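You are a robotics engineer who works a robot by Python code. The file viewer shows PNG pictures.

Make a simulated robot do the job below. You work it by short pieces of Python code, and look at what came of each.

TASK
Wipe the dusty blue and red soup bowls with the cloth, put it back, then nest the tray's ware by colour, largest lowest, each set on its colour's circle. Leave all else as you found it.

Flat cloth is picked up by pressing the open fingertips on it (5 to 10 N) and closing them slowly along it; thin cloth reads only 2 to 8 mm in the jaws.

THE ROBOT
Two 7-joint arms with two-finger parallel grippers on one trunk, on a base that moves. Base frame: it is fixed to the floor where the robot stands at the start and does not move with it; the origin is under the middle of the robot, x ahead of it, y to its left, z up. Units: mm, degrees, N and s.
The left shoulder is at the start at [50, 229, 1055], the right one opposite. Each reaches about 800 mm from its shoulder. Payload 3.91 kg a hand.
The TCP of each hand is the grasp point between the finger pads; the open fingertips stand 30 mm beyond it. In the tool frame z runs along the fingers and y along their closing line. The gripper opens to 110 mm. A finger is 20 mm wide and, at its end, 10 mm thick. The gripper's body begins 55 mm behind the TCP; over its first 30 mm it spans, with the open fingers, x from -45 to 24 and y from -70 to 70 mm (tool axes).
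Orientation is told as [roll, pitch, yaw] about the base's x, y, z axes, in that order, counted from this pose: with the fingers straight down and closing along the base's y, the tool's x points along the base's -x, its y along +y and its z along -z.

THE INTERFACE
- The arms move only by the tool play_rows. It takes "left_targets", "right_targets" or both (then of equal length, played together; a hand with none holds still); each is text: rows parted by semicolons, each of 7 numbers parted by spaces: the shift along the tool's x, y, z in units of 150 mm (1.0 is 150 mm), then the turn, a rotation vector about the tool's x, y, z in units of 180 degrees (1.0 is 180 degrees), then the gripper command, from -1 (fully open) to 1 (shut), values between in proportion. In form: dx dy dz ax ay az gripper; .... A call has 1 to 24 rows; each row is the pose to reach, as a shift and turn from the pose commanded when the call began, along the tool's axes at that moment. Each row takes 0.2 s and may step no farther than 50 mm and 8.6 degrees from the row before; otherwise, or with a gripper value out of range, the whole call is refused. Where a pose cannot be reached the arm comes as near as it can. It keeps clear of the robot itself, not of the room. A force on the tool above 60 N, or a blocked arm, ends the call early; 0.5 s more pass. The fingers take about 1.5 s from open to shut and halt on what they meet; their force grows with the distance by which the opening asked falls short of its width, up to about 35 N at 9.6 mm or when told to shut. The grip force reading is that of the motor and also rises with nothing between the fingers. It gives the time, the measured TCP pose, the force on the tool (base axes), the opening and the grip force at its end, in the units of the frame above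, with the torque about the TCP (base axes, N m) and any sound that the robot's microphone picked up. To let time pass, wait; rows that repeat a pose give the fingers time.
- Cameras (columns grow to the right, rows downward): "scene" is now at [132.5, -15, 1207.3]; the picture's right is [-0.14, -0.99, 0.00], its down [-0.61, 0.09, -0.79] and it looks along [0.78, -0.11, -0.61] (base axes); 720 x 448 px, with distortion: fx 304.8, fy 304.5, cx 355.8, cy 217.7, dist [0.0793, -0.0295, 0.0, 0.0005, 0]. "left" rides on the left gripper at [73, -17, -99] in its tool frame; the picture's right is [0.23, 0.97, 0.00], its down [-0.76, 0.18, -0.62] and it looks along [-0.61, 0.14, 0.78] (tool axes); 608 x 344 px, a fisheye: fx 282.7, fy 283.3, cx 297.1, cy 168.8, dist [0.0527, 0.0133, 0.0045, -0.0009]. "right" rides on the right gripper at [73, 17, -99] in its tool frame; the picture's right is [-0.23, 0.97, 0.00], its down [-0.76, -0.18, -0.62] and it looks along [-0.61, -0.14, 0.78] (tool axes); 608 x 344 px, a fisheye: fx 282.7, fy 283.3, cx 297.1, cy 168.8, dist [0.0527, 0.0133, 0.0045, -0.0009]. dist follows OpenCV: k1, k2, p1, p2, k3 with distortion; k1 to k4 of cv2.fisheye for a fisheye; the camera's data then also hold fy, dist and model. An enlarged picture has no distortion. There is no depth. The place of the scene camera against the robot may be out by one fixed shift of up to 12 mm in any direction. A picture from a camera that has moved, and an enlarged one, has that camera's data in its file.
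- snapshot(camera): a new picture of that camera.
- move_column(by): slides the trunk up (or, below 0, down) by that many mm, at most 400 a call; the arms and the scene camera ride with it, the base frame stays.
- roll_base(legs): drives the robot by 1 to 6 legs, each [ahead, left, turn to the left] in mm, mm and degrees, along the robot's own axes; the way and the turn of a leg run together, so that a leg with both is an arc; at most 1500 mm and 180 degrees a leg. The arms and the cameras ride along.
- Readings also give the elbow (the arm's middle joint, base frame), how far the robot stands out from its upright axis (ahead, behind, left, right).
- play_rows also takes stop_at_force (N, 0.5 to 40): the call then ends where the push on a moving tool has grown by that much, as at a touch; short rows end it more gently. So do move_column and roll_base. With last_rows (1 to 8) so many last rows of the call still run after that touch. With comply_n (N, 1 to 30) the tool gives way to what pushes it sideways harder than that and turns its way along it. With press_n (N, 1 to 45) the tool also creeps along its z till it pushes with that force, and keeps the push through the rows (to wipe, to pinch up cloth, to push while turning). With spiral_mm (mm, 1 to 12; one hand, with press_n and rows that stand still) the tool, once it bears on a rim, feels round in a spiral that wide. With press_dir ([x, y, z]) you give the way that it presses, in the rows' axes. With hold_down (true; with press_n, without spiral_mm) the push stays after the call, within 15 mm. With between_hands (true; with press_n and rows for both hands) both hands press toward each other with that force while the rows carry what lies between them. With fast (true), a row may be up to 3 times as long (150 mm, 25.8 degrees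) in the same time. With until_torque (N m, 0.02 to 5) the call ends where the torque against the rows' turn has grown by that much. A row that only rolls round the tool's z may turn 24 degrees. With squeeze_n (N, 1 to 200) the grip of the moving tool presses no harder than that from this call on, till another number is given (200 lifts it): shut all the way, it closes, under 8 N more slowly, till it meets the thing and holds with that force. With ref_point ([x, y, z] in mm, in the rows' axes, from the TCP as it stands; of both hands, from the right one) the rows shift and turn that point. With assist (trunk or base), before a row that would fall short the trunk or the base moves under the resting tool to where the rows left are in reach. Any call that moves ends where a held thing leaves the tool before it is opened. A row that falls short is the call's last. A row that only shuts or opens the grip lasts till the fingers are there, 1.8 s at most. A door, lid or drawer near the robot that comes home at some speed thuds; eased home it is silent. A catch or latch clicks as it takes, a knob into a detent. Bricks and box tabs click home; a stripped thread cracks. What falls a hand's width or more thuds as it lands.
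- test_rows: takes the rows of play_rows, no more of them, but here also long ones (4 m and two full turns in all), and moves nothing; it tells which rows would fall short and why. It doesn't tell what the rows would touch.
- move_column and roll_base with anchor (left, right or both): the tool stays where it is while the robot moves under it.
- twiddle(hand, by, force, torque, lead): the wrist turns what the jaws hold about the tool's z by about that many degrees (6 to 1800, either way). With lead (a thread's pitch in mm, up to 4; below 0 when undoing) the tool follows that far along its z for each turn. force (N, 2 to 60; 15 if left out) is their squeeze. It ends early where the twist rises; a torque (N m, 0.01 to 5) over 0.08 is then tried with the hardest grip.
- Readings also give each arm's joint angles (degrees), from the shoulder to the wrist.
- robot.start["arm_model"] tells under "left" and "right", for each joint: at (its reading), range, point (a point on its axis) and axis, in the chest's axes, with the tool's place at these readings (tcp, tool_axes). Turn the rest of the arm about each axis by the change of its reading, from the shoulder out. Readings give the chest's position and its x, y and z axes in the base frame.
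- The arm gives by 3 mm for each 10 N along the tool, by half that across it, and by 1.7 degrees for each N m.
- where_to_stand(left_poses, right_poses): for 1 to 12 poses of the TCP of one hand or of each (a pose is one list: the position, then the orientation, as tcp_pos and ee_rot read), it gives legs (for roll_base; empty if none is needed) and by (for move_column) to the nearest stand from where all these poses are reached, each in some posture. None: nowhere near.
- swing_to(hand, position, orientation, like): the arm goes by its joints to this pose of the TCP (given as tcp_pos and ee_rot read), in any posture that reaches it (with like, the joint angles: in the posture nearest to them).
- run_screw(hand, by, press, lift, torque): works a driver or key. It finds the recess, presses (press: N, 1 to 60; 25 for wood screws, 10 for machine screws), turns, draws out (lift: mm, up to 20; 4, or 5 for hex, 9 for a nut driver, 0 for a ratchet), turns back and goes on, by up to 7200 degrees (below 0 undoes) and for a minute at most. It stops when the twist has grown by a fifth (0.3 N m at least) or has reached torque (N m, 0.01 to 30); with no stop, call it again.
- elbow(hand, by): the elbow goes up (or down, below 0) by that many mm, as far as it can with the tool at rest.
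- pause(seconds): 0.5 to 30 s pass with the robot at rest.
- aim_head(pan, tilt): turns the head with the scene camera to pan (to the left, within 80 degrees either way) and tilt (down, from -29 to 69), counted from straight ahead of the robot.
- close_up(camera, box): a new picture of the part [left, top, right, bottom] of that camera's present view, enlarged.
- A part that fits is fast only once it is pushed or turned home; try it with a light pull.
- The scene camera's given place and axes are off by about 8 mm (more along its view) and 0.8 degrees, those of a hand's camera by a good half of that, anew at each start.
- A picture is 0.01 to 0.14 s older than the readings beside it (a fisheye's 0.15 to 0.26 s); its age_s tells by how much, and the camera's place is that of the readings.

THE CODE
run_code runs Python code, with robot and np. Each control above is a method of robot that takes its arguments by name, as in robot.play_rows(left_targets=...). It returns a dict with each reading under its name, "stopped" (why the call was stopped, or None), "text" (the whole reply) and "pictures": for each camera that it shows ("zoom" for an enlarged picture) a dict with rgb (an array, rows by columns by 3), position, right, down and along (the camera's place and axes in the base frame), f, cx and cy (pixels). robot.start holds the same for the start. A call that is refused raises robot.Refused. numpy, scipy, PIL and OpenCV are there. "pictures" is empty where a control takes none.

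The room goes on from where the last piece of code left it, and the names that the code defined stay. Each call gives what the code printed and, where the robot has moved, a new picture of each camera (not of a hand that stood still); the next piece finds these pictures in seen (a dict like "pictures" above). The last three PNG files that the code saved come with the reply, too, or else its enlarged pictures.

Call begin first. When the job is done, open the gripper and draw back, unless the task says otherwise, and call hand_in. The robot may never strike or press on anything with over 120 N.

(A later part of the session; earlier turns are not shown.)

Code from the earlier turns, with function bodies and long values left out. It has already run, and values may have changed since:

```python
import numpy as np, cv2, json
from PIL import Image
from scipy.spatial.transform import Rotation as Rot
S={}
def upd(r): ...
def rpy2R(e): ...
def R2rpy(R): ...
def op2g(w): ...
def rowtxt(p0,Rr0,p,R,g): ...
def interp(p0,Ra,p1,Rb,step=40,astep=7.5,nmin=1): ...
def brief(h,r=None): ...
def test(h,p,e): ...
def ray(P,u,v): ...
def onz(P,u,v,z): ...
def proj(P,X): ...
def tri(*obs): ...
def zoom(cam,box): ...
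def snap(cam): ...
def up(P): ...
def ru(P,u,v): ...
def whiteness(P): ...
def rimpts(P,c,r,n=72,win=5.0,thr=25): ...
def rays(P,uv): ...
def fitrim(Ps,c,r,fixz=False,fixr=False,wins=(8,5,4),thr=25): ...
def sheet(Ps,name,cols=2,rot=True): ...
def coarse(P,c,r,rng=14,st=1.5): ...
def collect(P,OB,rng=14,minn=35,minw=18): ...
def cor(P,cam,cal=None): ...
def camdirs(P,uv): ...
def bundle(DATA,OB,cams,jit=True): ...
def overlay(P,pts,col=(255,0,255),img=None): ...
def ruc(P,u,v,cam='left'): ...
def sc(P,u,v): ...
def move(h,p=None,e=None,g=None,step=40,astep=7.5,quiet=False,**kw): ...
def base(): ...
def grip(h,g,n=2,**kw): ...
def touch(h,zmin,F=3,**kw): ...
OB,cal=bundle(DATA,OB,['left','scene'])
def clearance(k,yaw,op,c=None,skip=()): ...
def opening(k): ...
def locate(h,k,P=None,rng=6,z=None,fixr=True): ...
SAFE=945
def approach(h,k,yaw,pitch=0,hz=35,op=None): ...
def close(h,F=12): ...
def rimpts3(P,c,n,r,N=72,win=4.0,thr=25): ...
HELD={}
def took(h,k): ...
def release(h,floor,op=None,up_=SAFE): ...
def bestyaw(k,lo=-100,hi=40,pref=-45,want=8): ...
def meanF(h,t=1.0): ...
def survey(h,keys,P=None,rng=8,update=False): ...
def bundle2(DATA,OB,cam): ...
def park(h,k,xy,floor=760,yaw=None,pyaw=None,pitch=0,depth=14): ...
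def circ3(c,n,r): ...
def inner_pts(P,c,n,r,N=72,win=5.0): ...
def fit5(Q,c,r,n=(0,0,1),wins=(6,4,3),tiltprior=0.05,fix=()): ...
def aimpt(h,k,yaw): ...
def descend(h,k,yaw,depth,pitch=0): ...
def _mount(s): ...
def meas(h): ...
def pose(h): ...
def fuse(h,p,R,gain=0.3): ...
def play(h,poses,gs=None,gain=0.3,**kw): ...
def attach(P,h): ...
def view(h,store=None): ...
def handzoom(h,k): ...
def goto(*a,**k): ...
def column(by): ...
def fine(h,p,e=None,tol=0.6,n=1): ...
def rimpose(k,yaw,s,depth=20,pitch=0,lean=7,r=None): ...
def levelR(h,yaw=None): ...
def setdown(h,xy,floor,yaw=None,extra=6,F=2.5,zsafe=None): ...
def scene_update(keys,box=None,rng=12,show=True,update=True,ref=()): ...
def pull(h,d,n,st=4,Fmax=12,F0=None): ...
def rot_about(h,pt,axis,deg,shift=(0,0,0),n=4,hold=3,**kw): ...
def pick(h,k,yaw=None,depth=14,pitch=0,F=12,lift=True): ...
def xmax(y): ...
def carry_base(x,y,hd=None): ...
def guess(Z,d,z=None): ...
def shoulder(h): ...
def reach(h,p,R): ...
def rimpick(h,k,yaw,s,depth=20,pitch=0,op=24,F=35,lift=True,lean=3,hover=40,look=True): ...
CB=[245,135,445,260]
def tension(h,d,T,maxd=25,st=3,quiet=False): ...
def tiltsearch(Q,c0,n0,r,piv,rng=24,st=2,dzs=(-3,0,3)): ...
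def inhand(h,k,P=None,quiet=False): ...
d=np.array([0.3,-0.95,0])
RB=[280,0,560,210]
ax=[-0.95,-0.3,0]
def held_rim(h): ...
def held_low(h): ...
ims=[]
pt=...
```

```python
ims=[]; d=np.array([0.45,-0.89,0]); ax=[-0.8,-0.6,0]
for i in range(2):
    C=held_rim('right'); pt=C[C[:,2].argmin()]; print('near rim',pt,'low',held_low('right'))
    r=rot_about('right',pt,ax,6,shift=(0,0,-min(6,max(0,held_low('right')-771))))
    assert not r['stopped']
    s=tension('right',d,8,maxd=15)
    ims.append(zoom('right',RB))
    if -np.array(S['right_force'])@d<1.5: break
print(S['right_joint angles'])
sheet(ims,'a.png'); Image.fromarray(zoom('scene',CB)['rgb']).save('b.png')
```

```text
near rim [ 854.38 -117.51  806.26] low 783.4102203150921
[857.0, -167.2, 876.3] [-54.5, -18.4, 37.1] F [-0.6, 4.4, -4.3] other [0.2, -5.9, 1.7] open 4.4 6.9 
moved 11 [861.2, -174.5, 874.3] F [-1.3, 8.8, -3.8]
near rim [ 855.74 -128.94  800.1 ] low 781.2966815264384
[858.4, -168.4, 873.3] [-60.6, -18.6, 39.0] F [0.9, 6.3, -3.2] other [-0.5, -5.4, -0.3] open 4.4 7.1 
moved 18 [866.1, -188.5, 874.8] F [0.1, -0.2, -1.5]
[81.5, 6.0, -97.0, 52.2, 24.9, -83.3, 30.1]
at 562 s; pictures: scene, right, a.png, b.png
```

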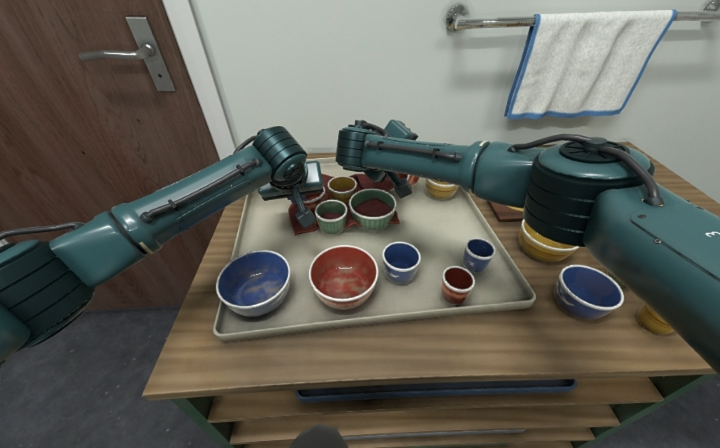

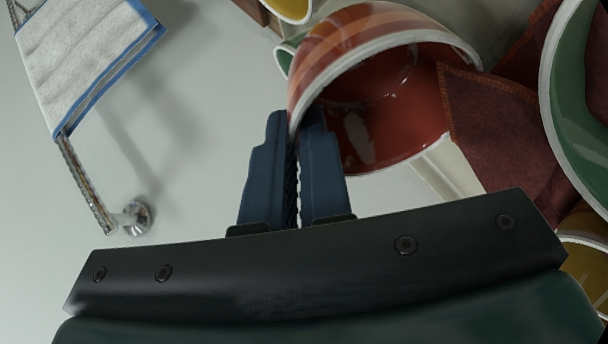

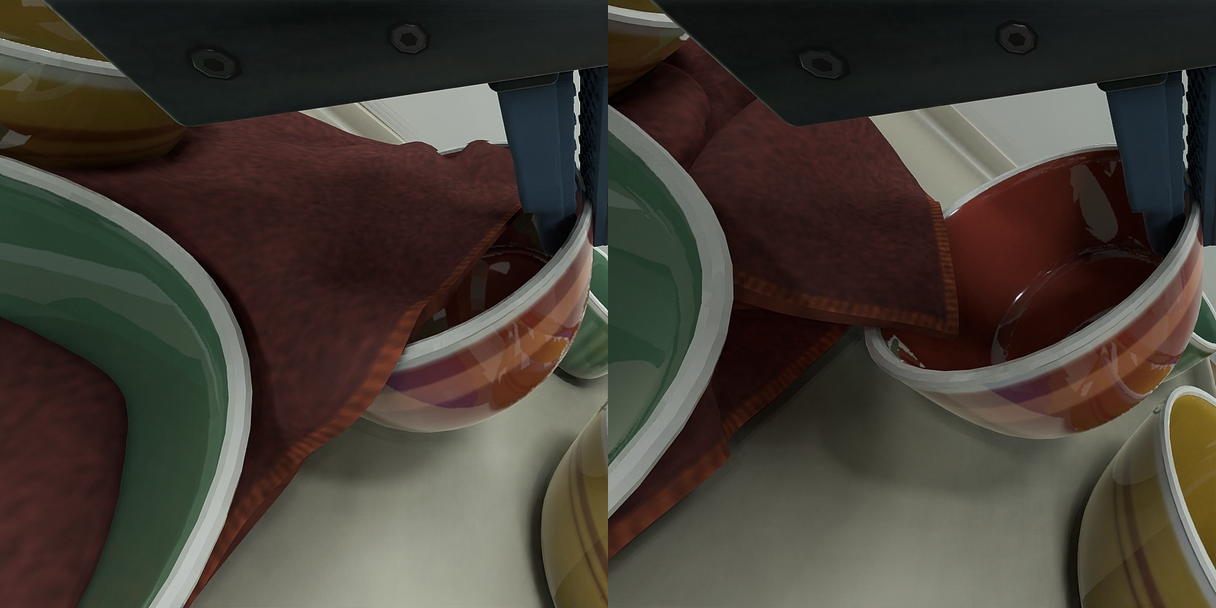

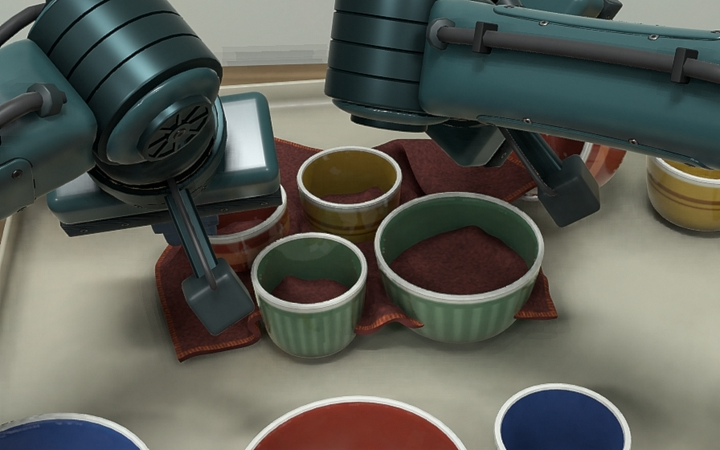

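```python
p,R=pose('right'); r=move('right',p+[8,-12,25],step=8); 
r=move('right',[860,-215,935],[3,-25,15],step=12,astep=5); assert r['err']<9; brief('right')
LOOSE={'left':4.5,'right':4.5}
release('left',764.4,op=20,up_=900); move('left',[650,230,SAFE+10],[0,-10,0])
move('right',[700,-330,SAFE+10],[3,-25,15]); HELD['right']['R']=pose('right')[1]; inhand('right','R2')
ENT=['R4','Y4','G4','G2']; Z=scene_update(ENT,rng=16,box=CB); Image.fromarray(Z['rgb']).save('b.png')
```

```text
right p=[874.3, -200.0, 900.1] rot=[-61.0, -18.2, 39.0] F=[-0.7, 0.5, -1.1] open=4.2 gf=34.8
right p=[857.7, -215.0, 934.3] rot=[3.0, -25.1, 15.3] F=[0.6, 0.3, -1.2] open=4.2 gf=35.3
right p=[857.7, -215.0, 934.3] rot=[3.0, -25.1, 15.3] F=[0.6, 0.3, -1.2] open=4.2 gf=35.3
R4 now [818.8   15.97 818.    30.81] 64 0.27
left p=[649.7, 231.0, 957.7] rot=[0.3, -9.7, 0.2] F=[0.8, 0.6, 0.2] open=20.6 gf=0.0
right p=[699.1, -327.7, 955.4] rot=[2.7, -24.9, 14.8] F=[-0.3, -0.2, -1.4] open=4.2 gf=35.4
in hand: tool [-0.42 43.77 13.96] expected [-1.04 45.36 10.03] tilt x,y [-4.19  5.28] N 63 e 0.05
    R4 [819.85  15.38] shift [ 1.05 -0.59 -0.03] 72 0.10 
    Y4 [847.84 -51.62] shift [14.01 14.81 -0.06] 72 0.11 
    G4 [761.96 -27.52] shift [ 0.44  4.05 -0.04] 72 0.11 
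    G2 [ 778.58 -111.87] shift [18.13  5.93 -0.1 ] 72 0.10
at 574 s; pictures: scene, right, left, b.png
```

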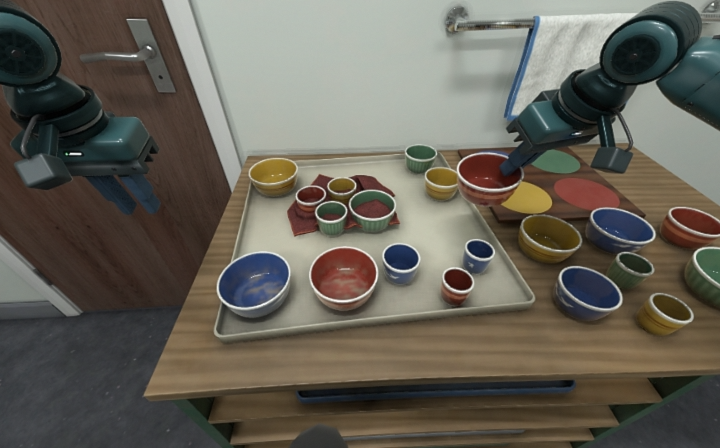

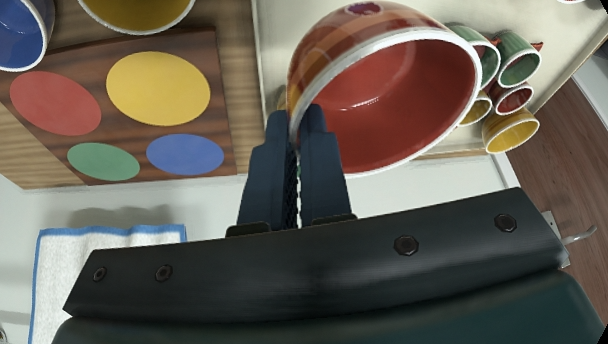

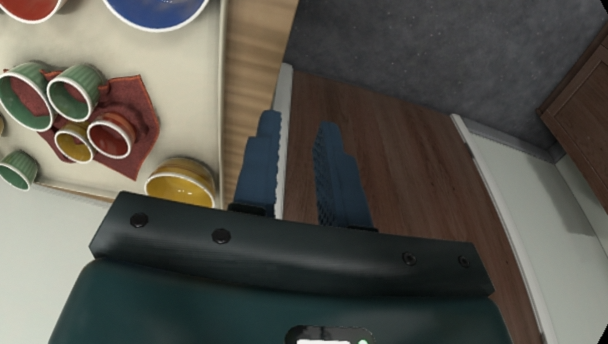

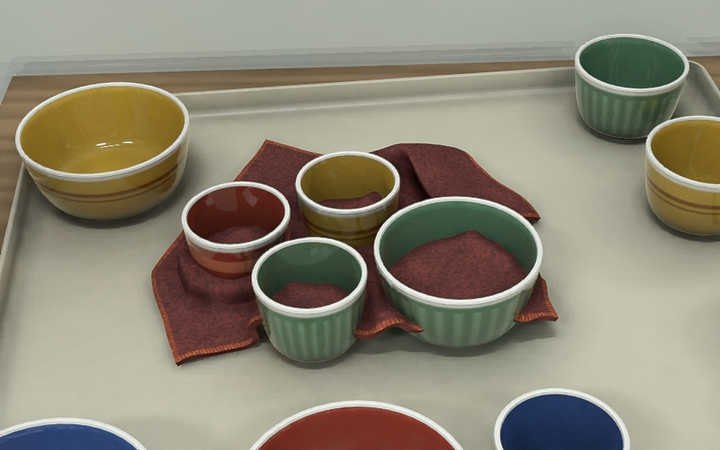

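```python
move('right',[620,-380,SAFE+10],levelR('right',0),step=30)
carry_base(xmax(-330),-330)
assert setdown('right',(565,-795),760,yaw=0); release('right',760,op=24)
move('right',[520,-620,SAFE+20],[0,0,0])
goto(xmax(-40),-40)
move('right',[720,-150,SAFE],[0,0,20]); P=view('right'); survey('right',ENT,P,update=True)
A=attach(zoom('right',[230,20,510,220]),'right'); Image.fromarray(up(A)).save('a.png')
```

```text
right p=[621.6, -377.5, 953.8] rot=[9.6, -22.0, -0.1] F=[0.1, -0.2, -2.1] open=4.2 gf=34.9
base [152.5, -324.8, 0.3] None
set down: z 819.7 expected 817.9 touch [-0.8, 0.5, -1.1]
R2 now [ 562.95 -795.9   813.6    46.25] 50 0.07
right p=[520.4, -620.1, 967.0] rot=[-0.1, -0.3, 0.0] F=[-0.1, 0.7, 0.3] open=23.8 gf=0.1
base [167.1, -45.5, 0.5] None
right p=[719.5, -151.2, 946.7] rot=[-0.4, 0.4, 20.0] F=[0.0, -0.4, 0.0] open=23.8 gf=0.0
    R4 shift [-1.21  0.04 -0.01] 72 0.16 
    Y4 shift [-1.42 -0.32  0.13] 28 0.05 
    G4 shift [-1.1  -0.17 -0.18] 72 0.09 
    G2 shift [-1.11  0.26 -0.6 ] 61 0.13
at 594 s; pictures: scene, right, left, a.png
```

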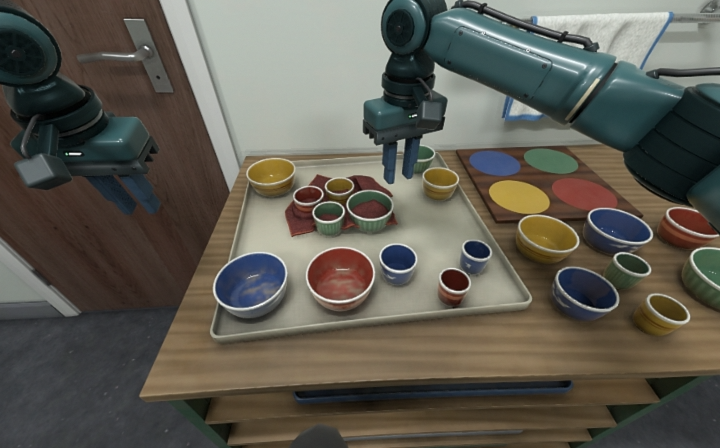

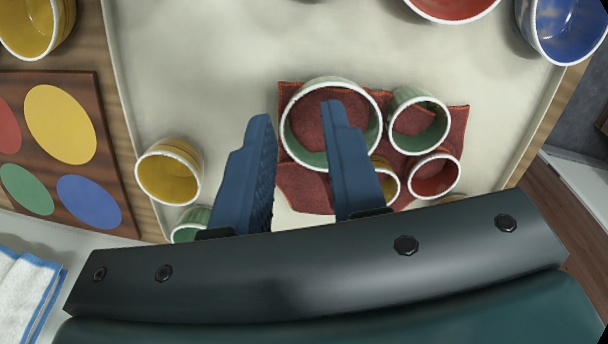

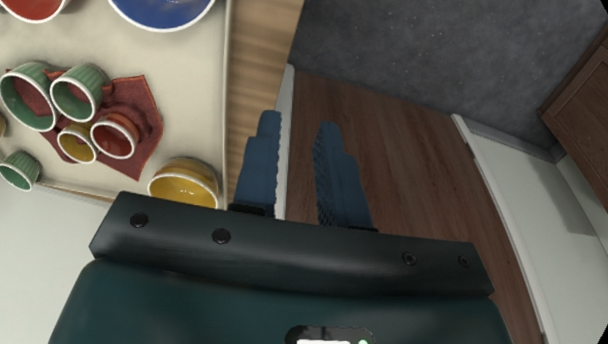

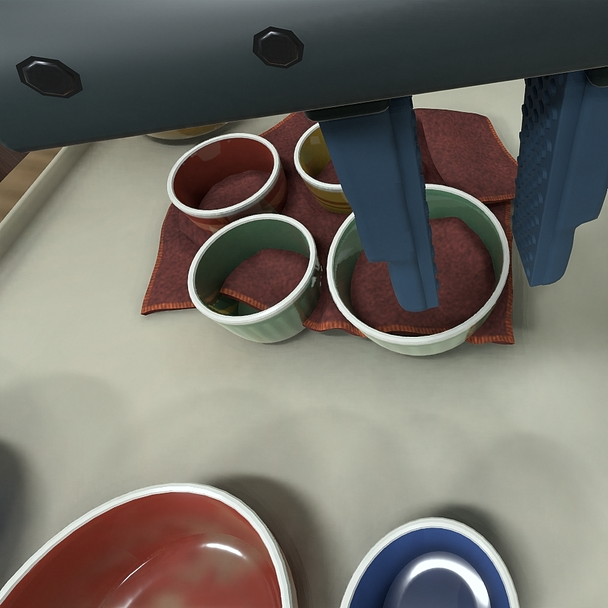

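```python
move('right',[560,-330,SAFE+20],[0,0,0])
goto(xmax(-115),-115)
t,R=rimpose('G2',98,1,18,0,3); print(reach('left',t,R)); 
move('left',[650,0,SAFE],[0,0,50])
test('left',t,R)
r=move('left',[t[0],t[1],SAFE-20],R,g=op2g(18)); assert r['err']<8
r=move('left',t+[0,0,60],R); P=view('left'); survey('left',['G2'],P,update=True)
A=attach(zoom('left',[60,0,380,220]),'left'); Q=cor(A,'left'); t,R=rimpose('G2',98,1,18,0,3)
im=overlay(Q,[t+R@np.array([x,y,30]) for x in (-10,0,10) for y in (-19,-9,9,19)],(0,255,255)); Image.fromarray(im[::-1,::-1]).save('a.png')
```

```text
right p=[560.8, -330.1, 964.5] rot=[0.3, -0.2, -0.2] F=[0.7, 0.6, -0.6] open=23.8 gf=0.0
base [161.2, -110.3, 0.6] None
565.1855329606569
left p=[650.0, -0.1, 946.4] rot=[-0.1, -0.4, 49.8] F=[-0.5, 0.5, -0.5] open=20.6 gf=0.1
every row is in reach
left p=[729.4, -119.4, 925.9] rot=[-3.0, 0.3, 98.0] F=[0.9, 0.2, 0.3] open=18.3 gf=0.2
left p=[730.7, -120.1, 890.0] rot=[-3.1, 0.5, 98.0] F=[-0.4, -0.2, 0.3] open=18.3 gf=0.2
    G2 shift [ 1.87 -0.67 -0.41] 65 0.07
at 602 s; pictures: scene, right, left, a.png
```

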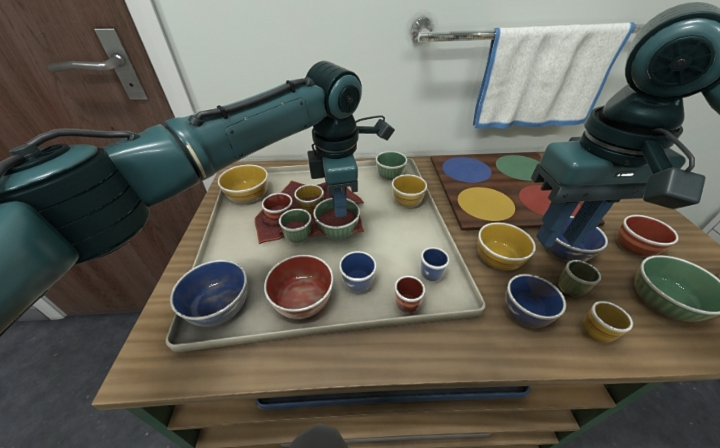

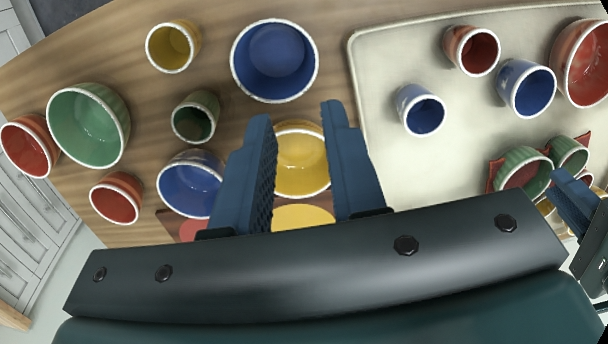

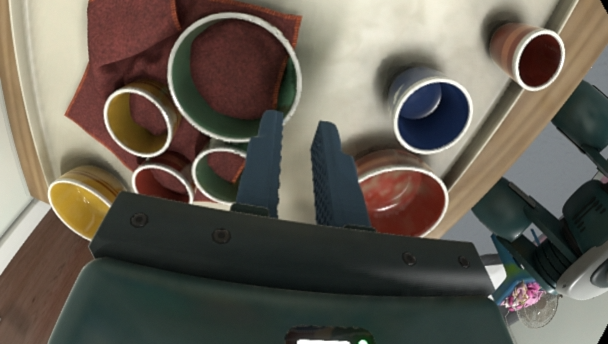

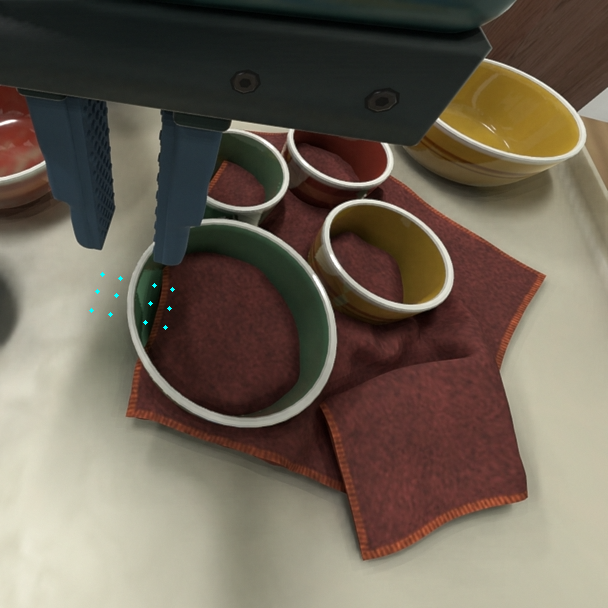

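```python
assert rimpick('left','G2',98,1,depth=18,op=18,lift=False,hover=20,look=False)
LOOSE={'left':9,'right':4.5}
CB=[215,150,415,275]
c0=np.array([808,-60,800.]); sh=np.array([-12,40,0.])
for i in range(4):
    r=rot_about('left',c0,[0,0,1],-23,shift=sh/4+[0,0,0.2],n=12,hold=2,stop_at_force=12); c0+=sh/4
    assert not r['stopped']
Z=zoom('scene',CB); Image.fromarray(Z['rgb']).save('b.png')
```

```text
left p=[736.0, -118.9, 832.5] rot=[-4.0, -0.1, 97.8] F=[2.0, -0.3, 6.4] open=3.5 gf=35.0
[714.0, -75.5, 832.4] [-4.3, 0.6, 74.8] F [2.5, -1.2, 4.8] other [0.3, -0.3, -0.2] open 3.4 23.8 
[707.2, -29.4, 831.4] [-4.3, 0.6, 51.7] F [-0.2, -1.8, 4.3] other [0.1, -0.4, -0.2] open 3.4 23.8 
[716.2, 15.7, 832.6] [-4.7, 0.8, 28.8] F [-0.2, -0.9, 3.7] other [-0.5, -0.6, -0.1] open 3.3 23.8 
[737.1, 54.6, 830.8] [-5.5, 0.8, 5.8] F [0.0, -2.1, 5.8] other [0.1, 0.0, -0.9] open 3.4 23.8
at 620 s; pictures: scene, left, b.png
```

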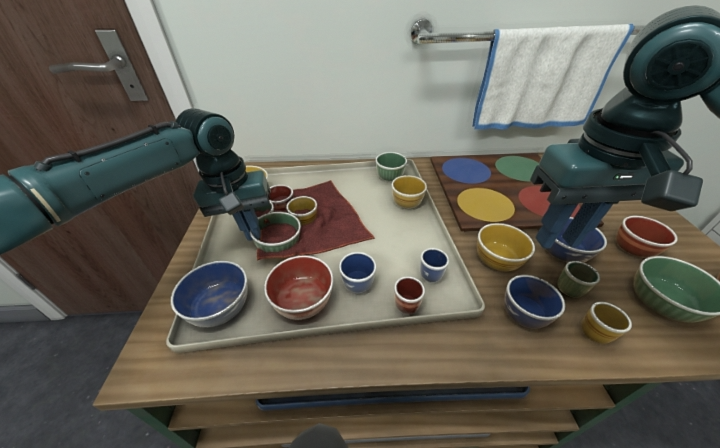

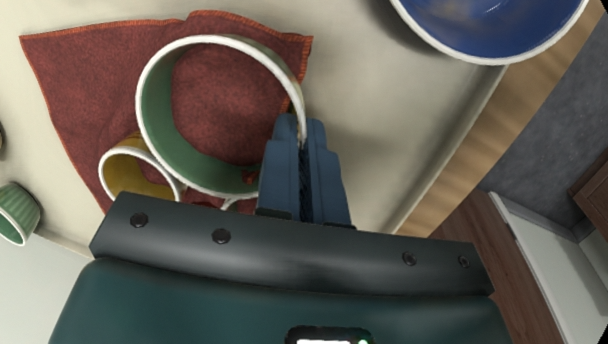

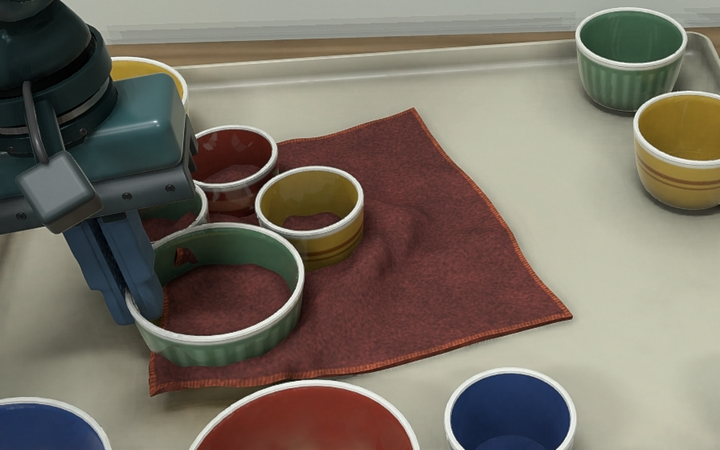

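```python
Q=cor(Z,'scene')
for uv in [(572,318),(520,255),(480,188),(414,109),(400,366),(152,394)]: print(uv,onz(Q,*uv,768))
guess(Z,{'Y4':(310,201),'R4':(227,157)}); OB['G2'][:2]=(pose('left')[0]+pose('left')[1]@HELD['left']['c'])[:2]
for k in ('G2','Y4','R4'): print(k,OB[k])
def clothpinch(h,xy,yaw,floor=764.4,op=50,F=7,pitch=0,nclose=10):
    e=[0,pitch,yaw]; R=rpy2R(e); tip=np.array([*xy,floor]); t=tip-30*R[:,2]
    p,_=pose(h)
    r=move(h,[t[0],t[1],max(p[2],900)],e,g=op2g(op),quiet=True); assert r['err']<8
    grip(h,op2g(op)); r=move(h,t+[0,0,25],e,quiet=True); assert r['err']<8
    p,R_=pose(h); r=play(h,interp(p,R_,t-[0,0,4],R,step=3),stop_at_force=3); brief(h,r)
    p,R_=pose(h); gs=[op2g(op)]*3+list(np.linspace(op2g(op),1,nclose))+[1.0]*3
    r=play(h,[(p,R_)]*len(gs),gs,press_n=F,squeeze_n=200); brief(h,r); return r
```

```text
(572, 318) [ 746.63 -189.91  768.  ]
(520, 255) [ 803.68 -163.76  768.  ]
(480, 188) [ 872.09 -142.3   768.  ]
(414, 109) [967.7  -98.85 768.  ]
(400, 366) [716.3  -88.87 768.  ]
(152, 394) [705.74  47.46 768.  ]
G2 [744.75  10.47 818.    46.52]
Y4 [805.72 -39.01 817.98  30.51]
R4 [852.68  15.12 818.    30.51]
at 620 s; pictures: none, as the robot has not moved
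```

```python
release('left',764.4,op=18,up_=910); LOOSE={'left':4.5,'right':4.5}
move('left',[680,60,SAFE],[0,-10,5])
goto(xmax(-50),-50)
move('left',[640,200,SAFE],[0,-10,5])
clothpinch('right',(795,-133),20,op=40,pitch=-8)
p,R=pose('right'); move('right',p+[0,0,18],step=6)
CB=[240,140,440,265]
Image.fromarray(up(zoom('right',[180,30,440,200]))).save('a.png')
```

```text
G2 now [744.89   9.94 818.    47.67] 58 0.08
left p=[680.2, 61.2, 943.0] rot=[0.2, -9.6, 5.2] F=[0.2, -0.8, -0.4] open=18.5 gf=0.0
base [169.7, -51.5, 0.3] None
left p=[639.6, 200.4, 946.6] rot=[-0.1, -9.8, 4.9] F=[0.3, 0.1, 0.7] open=18.5 gf=0.0
right p=[793.4, -133.5, 797.2] rot=[0.0, -7.8, 19.9] F=[-0.5, -0.4, 1.6] open=40.2 gf=0.0 STOPPED: stopped in row 9 (right hand): the force on the tool changed by as much as was asked; the commanded pose now lies on the row's line, as far along as the tool got
right p=[793.1, -133.7, 798.3] rot=[0.0, -8.2, 20.0] F=[-0.4, 1.1, 7.1] open=3.3 gf=35.0
right p=[793.3, -133.8, 812.7] rot=[0.0, -8.3, 20.1] F=[-0.1, 0.6, -0.4] open=3.3 gf=35.3
at 639 s; pictures: scene, right, left, a.png
```

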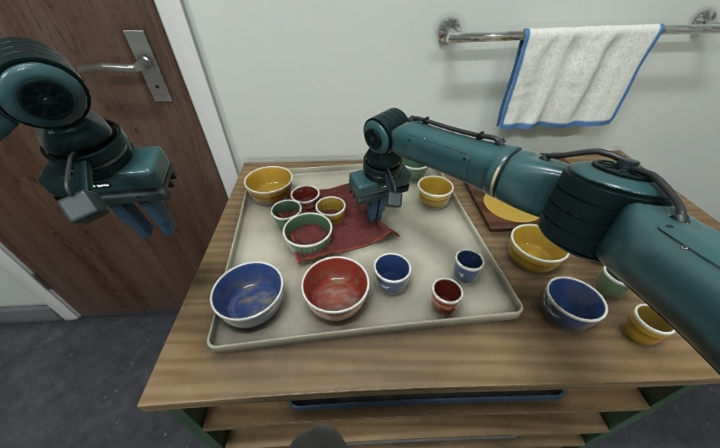

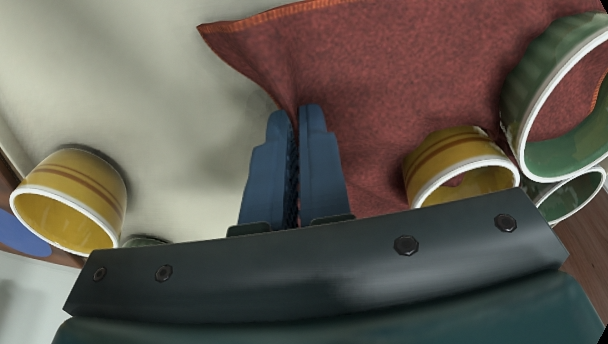

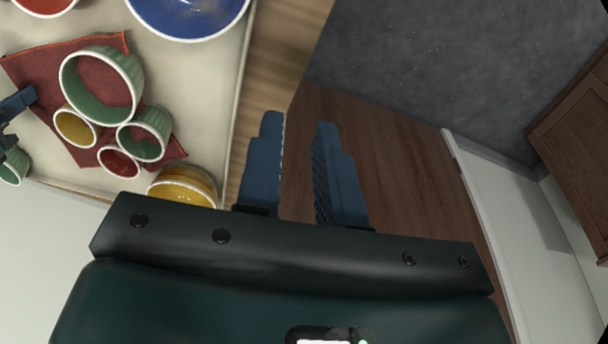

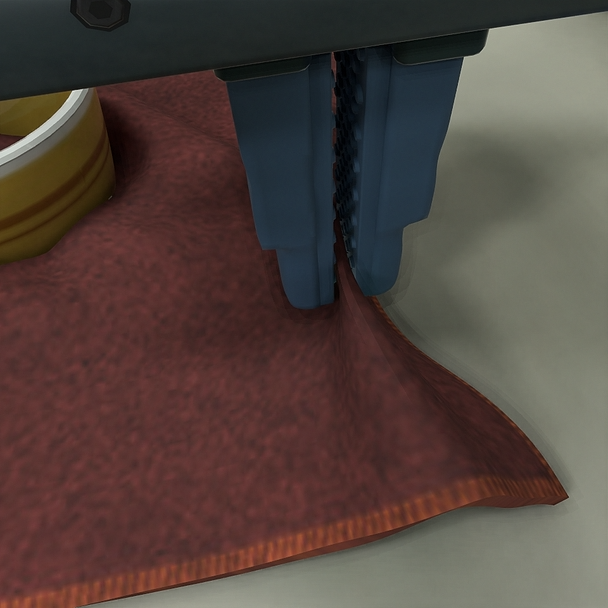

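```python
def tip(h): p,R=pose(h); return p+30*R[:,2]
rot_about('right',tip('right'),[0.94,0.34,0],45,shift=(0,0,12),n=8)
Z=scene_update(ENT,rng=20,box=CB)
assert rimpick('left','G2',6,1,depth=18,pitch=-25,op=18,lift=False,hover=25)
LOOSE={'left':9,'right':9}
d=np.array([-0.25,0.97,0]); tension('left',d,5,maxd=25); brief('right')
LB=[70,0,350,210]
Image.fromarray(up(zoom('left',LB))).save('a.png'); Image.fromarray(zoom('scene',CB)['rgb']).save('b.png')
```

```text
[796.5, -154.9, 816.3] [45.1, -5.8, 14.2] F [-0.3, 1.0, -0.6] other [0.6, -0.1, -0.2] open 3.3 18.5 
    R4 [855.32  16.73] shift [ 2.64  1.61 -0.02] 70 0.13 
    Y4 [810.45 -41.15] shift [ 4.73 -2.15 -0.11] 72 0.05 
    G4 [741.34   5.81] shift [-19.52  33.5   15.84] 72 0.07 ?
    G2 [741.3    5.81] shift [-3.59 -4.13 -0.17] 72 0.07 
G2 seen [740.12   6.4  818.    46.27] 57 0.16 shift [-1.18  0.59 -0.25]
left p=[730.9, 52.8, 828.9] rot=[-3.5, -25.1, 6.2] F=[0.0, -1.8, 2.2] open=6.1 gf=34.8
moved 13 [727.4, 62.1, 826.8] F [1.9, -4.9, 2.4]
right p=[797.6, -152.5, 815.9] rot=[45.5, -6.0, 14.3] F=[-1.8, 4.7, -0.8] open=3.3 gf=35.5
at 655 s; pictures: scene, right, left, a.png, b.png
```

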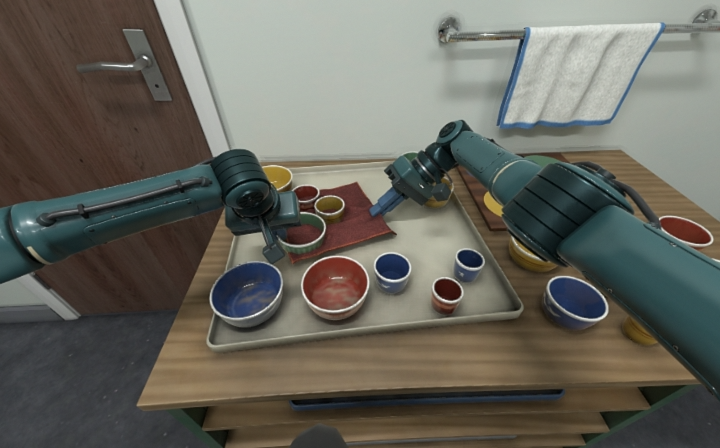

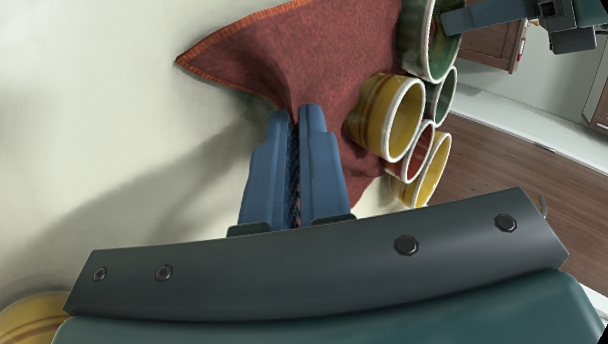

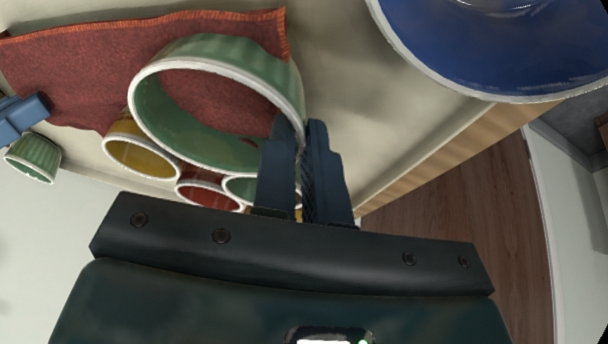

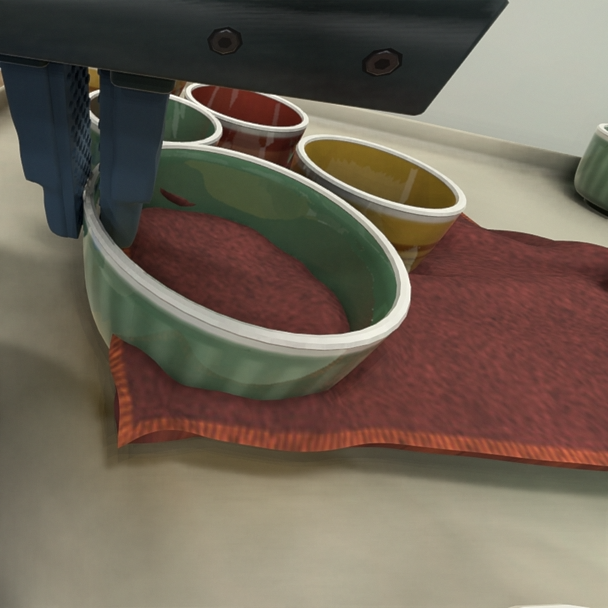

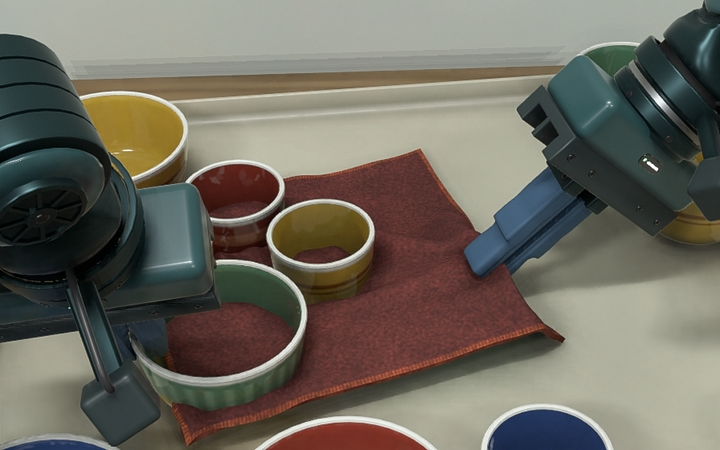

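```python
def peel(h,ax,d,steps,deg=8,T=6,box=None,zlow=769,maxd=12,pivot_depth=20):
    ims=[]; H=HELD[h]
    for i in range(steps):
        p,R=pose(h); n=R@H['n']; c=p+R@H['c']; u=-np.array(d)+n*(np.array(d)@n); u/=np.linalg.norm(u)
        pt=c+u*OB[H['k']][3]-n*pivot_depth
        Qm=Rot.from_rotvec(np.array(ax)/np.linalg.norm(ax)*np.radians(deg)).as_matrix(); c2=pt+Qm@(c-pt); n2=Qm@n; r_=OB[H['k']][3]
        low=min(circ3(c2-n2*dz,n2,r_+dr)[:,2].min() for dz,dr in ((0,2.3),(30,-2),(44,-9),(53,-17)))
        dz=float(np.clip(zlow-low,-5,6))
        r=rot_about(h,pt,ax,deg,shift=(0,0,dz)); assert not r['stopped']
        if np.linalg.norm(pose(h)[0]-meas(h)[0])>8.9: print('short?')
        s=tension(h,d,T,maxd=maxd); print('   tilt %.0f'%np.degrees(np.arccos((pose(h)[1]@H['n'])[2])))
        ims.append(zoom(h,box))
        if -np.array(S[h+'_force'])@np.array(d)<1.5: break
    sheet(ims,'a.png'); Image.fromarray(zoom('scene',CB)['rgb']).save('b.png')
d=np.array([-0.3,0.95,0]); peel('left',[0.97,0.24,0],d,4,box=LB)
```

```text
[728.1, 58.4, 839.4] [4.8, -23.4, 2.3] F [2.1, -6.8, -1.1] other [-3.1, 6.0, -0.8] open 6.1 3.3 
moved 0 [728.1, 58.4, 839.4] F [2.1, -6.8, -1.1]
   tilt 8
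[730.9, 50.9, 849.6] [13.4, -21.8, -0.9] F [2.5, -6.1, -1.0] other [-2.3, 5.5, -0.2] open 6.1 3.3 
moved 0 [730.9, 50.9, 849.6] F [2.5, -6.1, -1.0]
   tilt 16
[731.8, 43.3, 854.8] [21.5, -19.7, -3.6] F [2.0, -6.7, -2.6] other [-2.9, 5.5, -0.8] open 6.1 3.3 
moved 0 [731.8, 43.3, 854.8] F [2.0, -6.7, -2.6]
   tilt 24
[734.6, 34.6, 860.7] [29.2, -17.2, -6.2] F [1.8, -6.0, -1.4] other [-2.2, 5.6, -1.2] open 6.1 3.3 
moved 0 [734.6, 34.6, 860.7] F [1.8, -6.0, -1.4]
   tilt 32
at 661 s; pictures: scene, left, a.png, b.png
```

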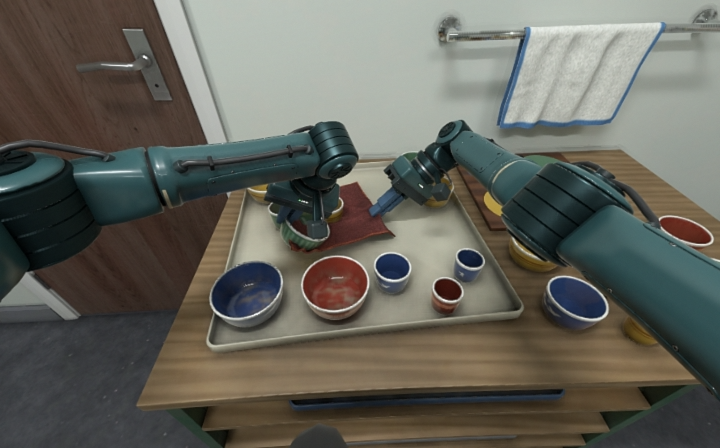

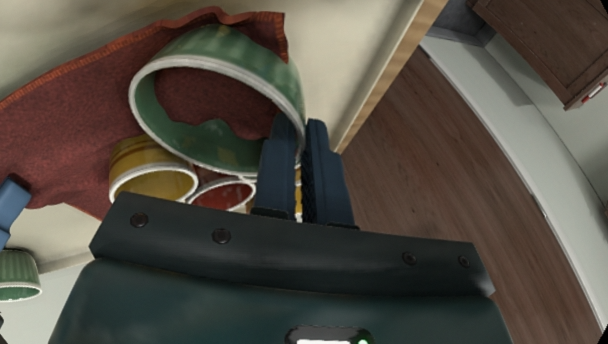

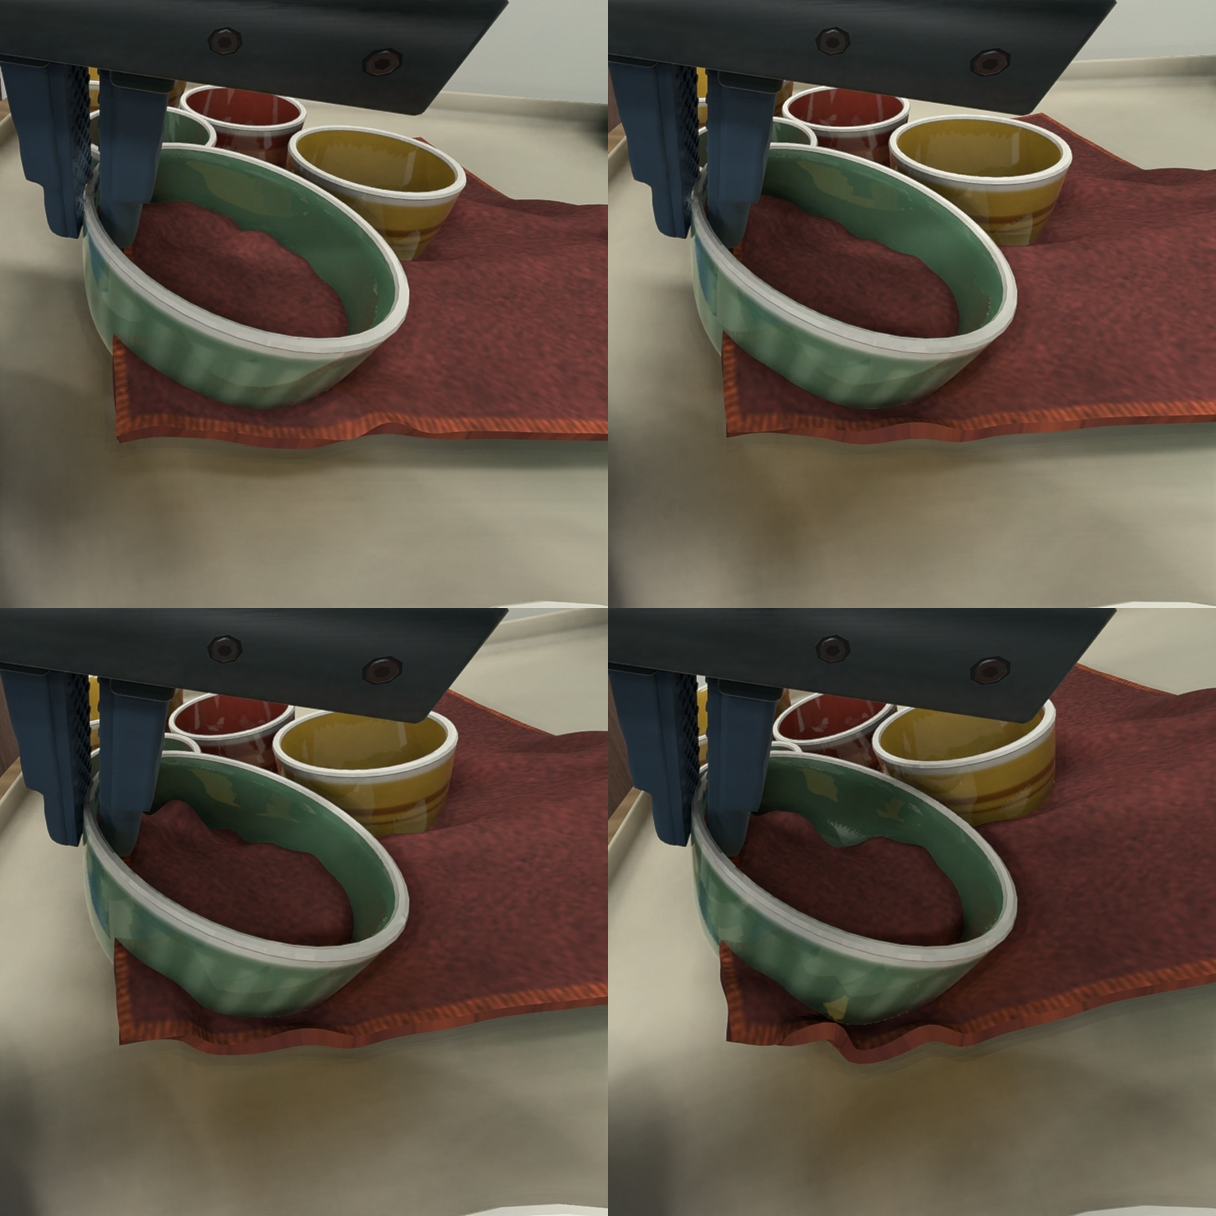

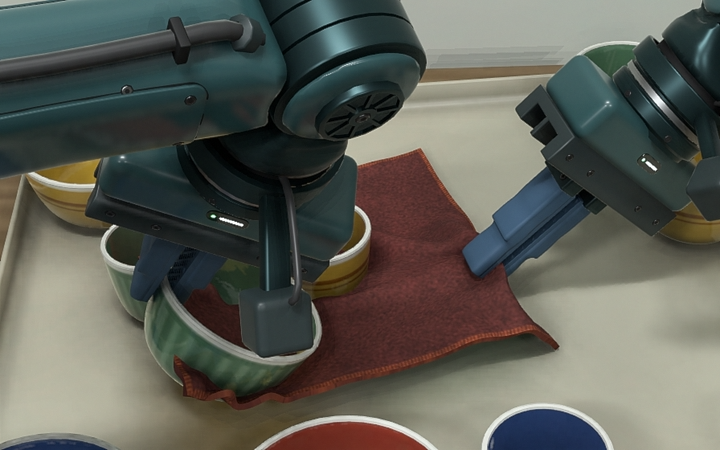

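```python
pull('right',[0,0,1],2,st=10); tension('left',d,10,maxd=15); A=zoom('left',LB)
peel('left',[0.97,0.24,0],d,1,T=10,box=LB)
sheet([A,zoom('left',LB)],'a.png')
```

```text
0 [796.7, -150.9, 824.6] F [-1.6  6.4 -0.7] other [1.4, -5.8, -2.3] open 3.3 6.2 
1 [798.6, -150.7, 835.1] F [-2.2  5.6 -0.7] other [2.6, -7.4, -1.3] open 3.3 6.2 
moved 10 [731.8, 42.2, 861.9] F [3.8, -9.7, -0.4]
[734.1, 31.3, 865.0] [36.4, -14.8, -8.4] F [2.8, -9.6, 0.8] other [-3.1, 8.7, -1.8] open 6.3 3.3 
moved 3 [732.5, 32.6, 865.0] F [3.9, -10.4, -0.6]
   tilt 40
at 672 s; pictures: scene, right, left, b.png, a.png
```

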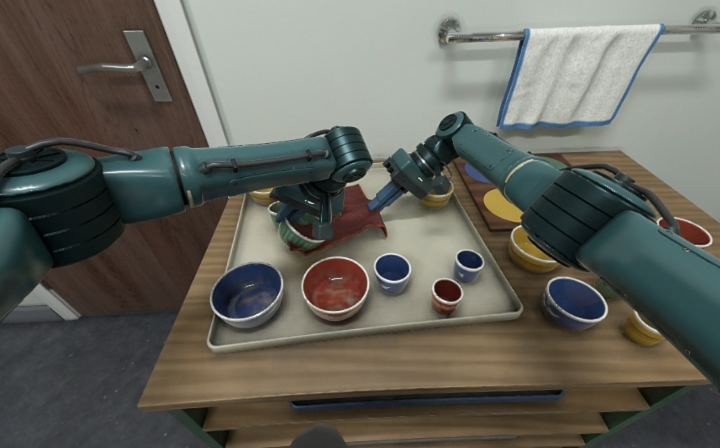

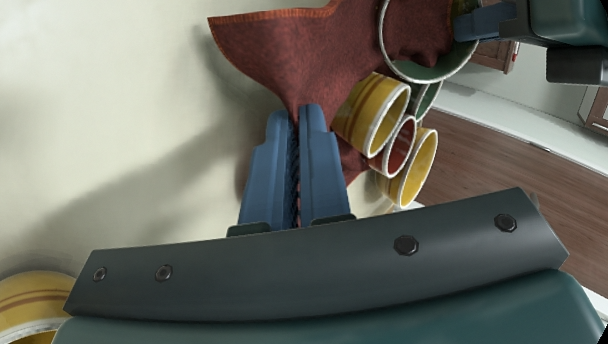

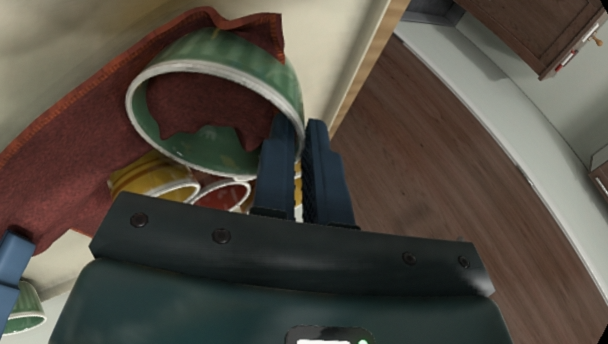

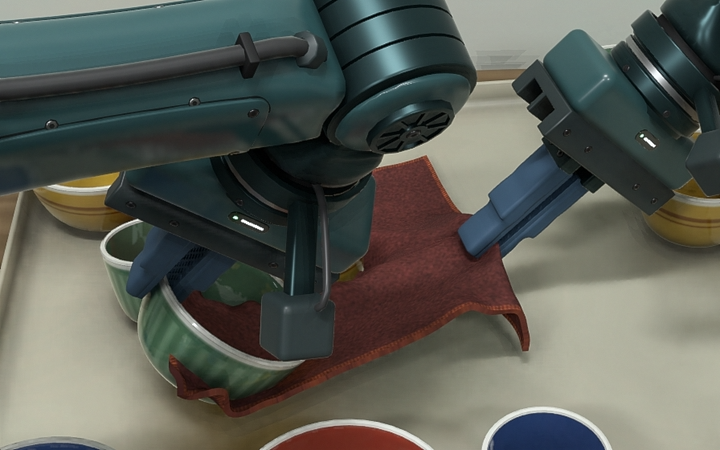

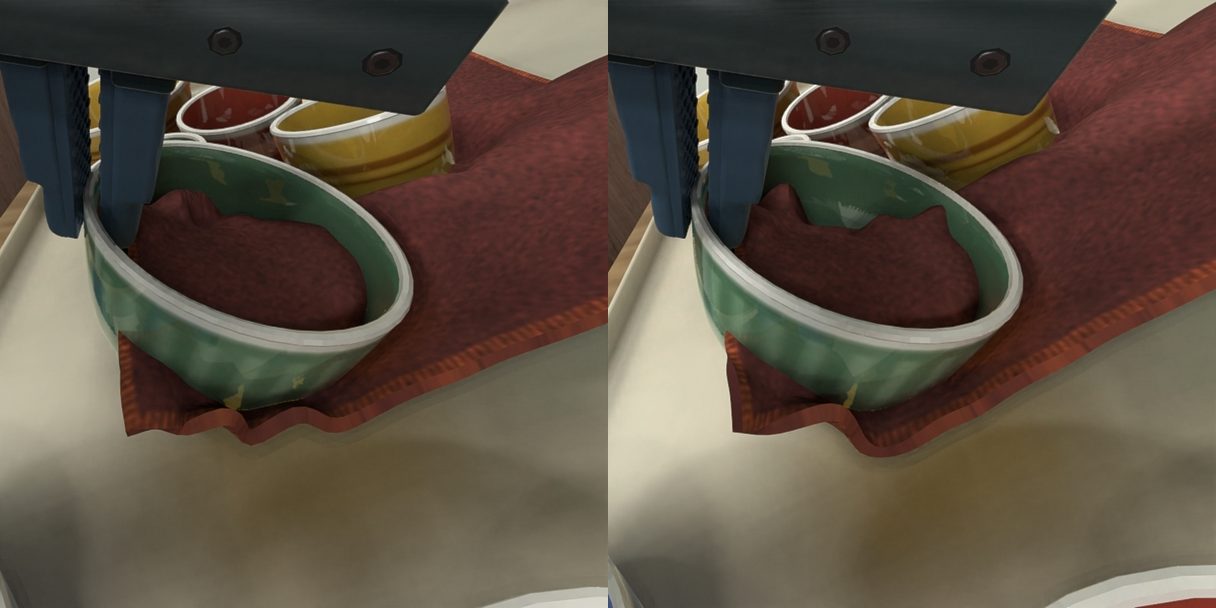

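```python
A=attach(zoom('right',[320,0,500,150]),'right'); B=attach(zoom('left',[110,0,320,190]),'left')
sheet([A,B],'a.png')
H=HELD['left']; inhand('left','G2'); print(held_low('left'), tip('right'))
```

```text
in hand: tool [ -3.75 -43.14  12.26] expected [ -0.29 -46.24  12.97] tilt x,y [  7.53 -35.52] N 64 e 0.03
772.082443081916 [ 793.36 -133.77  815.23]
at 673 s; pictures: scene, a.png
```

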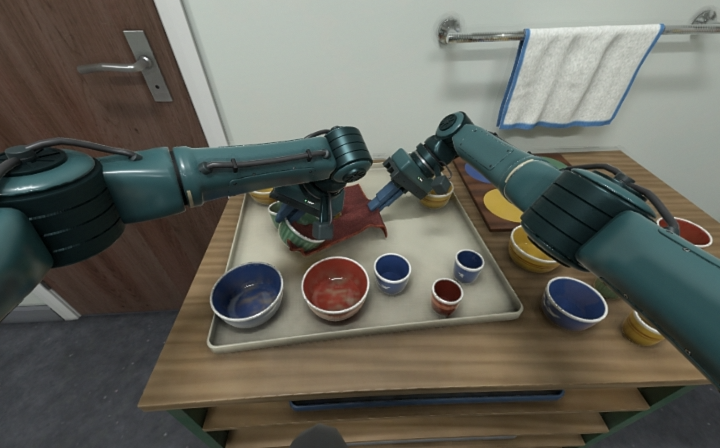

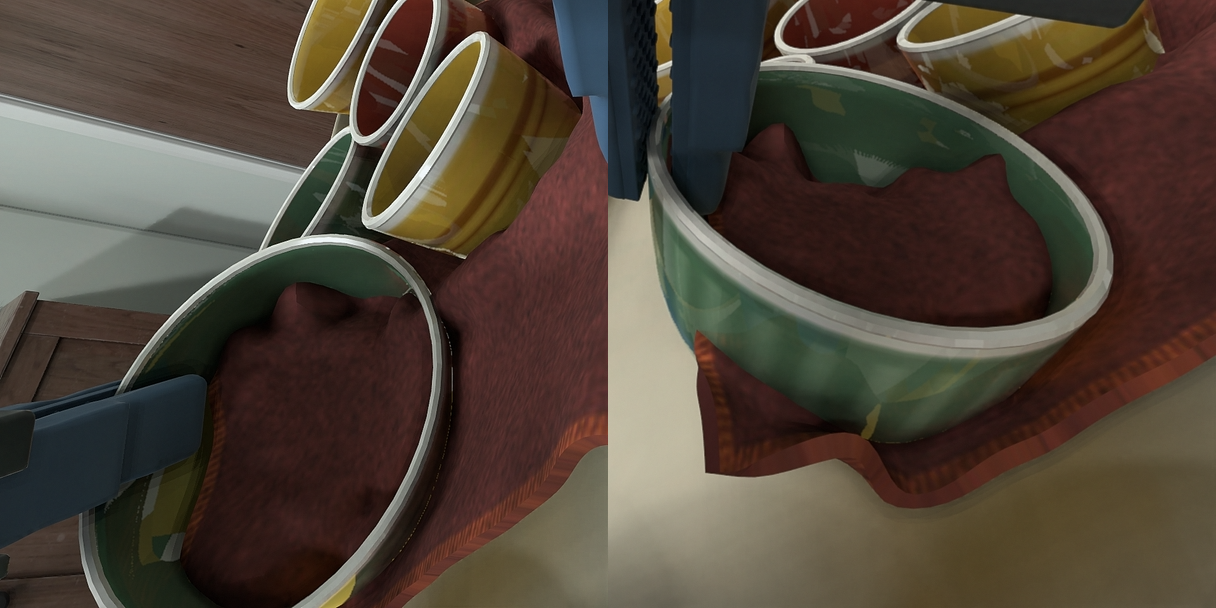

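```python
H['c']=H['cs'];H['n']=H['ns']
peel('left',[0.97,0.24,0],d,2,T=11,box=LB,zlow=772,maxd=15)
print(S['left_joint angles'],S['right_opening'])
```

```text
[736.9, 23.1, 867.5] [44.2, -11.6, -9.9] F [3.4, -9.2, 0.2] other [-2.7, 10.0, -2.1] open 7.0 3.3 
moved 10 [732.7, 30.3, 866.2] F [3.8, -11.5, -0.9]
   tilt 47
[736.9, 20.0, 867.5] [51.3, -8.5, -11.2] F [3.8, -9.6, -0.1] other [-3.7, 9.2, -2.2] open 8.6 3.3 
moved 4 [736.4, 25.3, 868.3] F [3.7, -10.4, -0.6]
   tilt 55
[83.4, -6.3, -102.6, 53.1, 52.6, -111.2, 49.5] 3.3
at 685 s; pictures: scene, left, a.png, b.png
```

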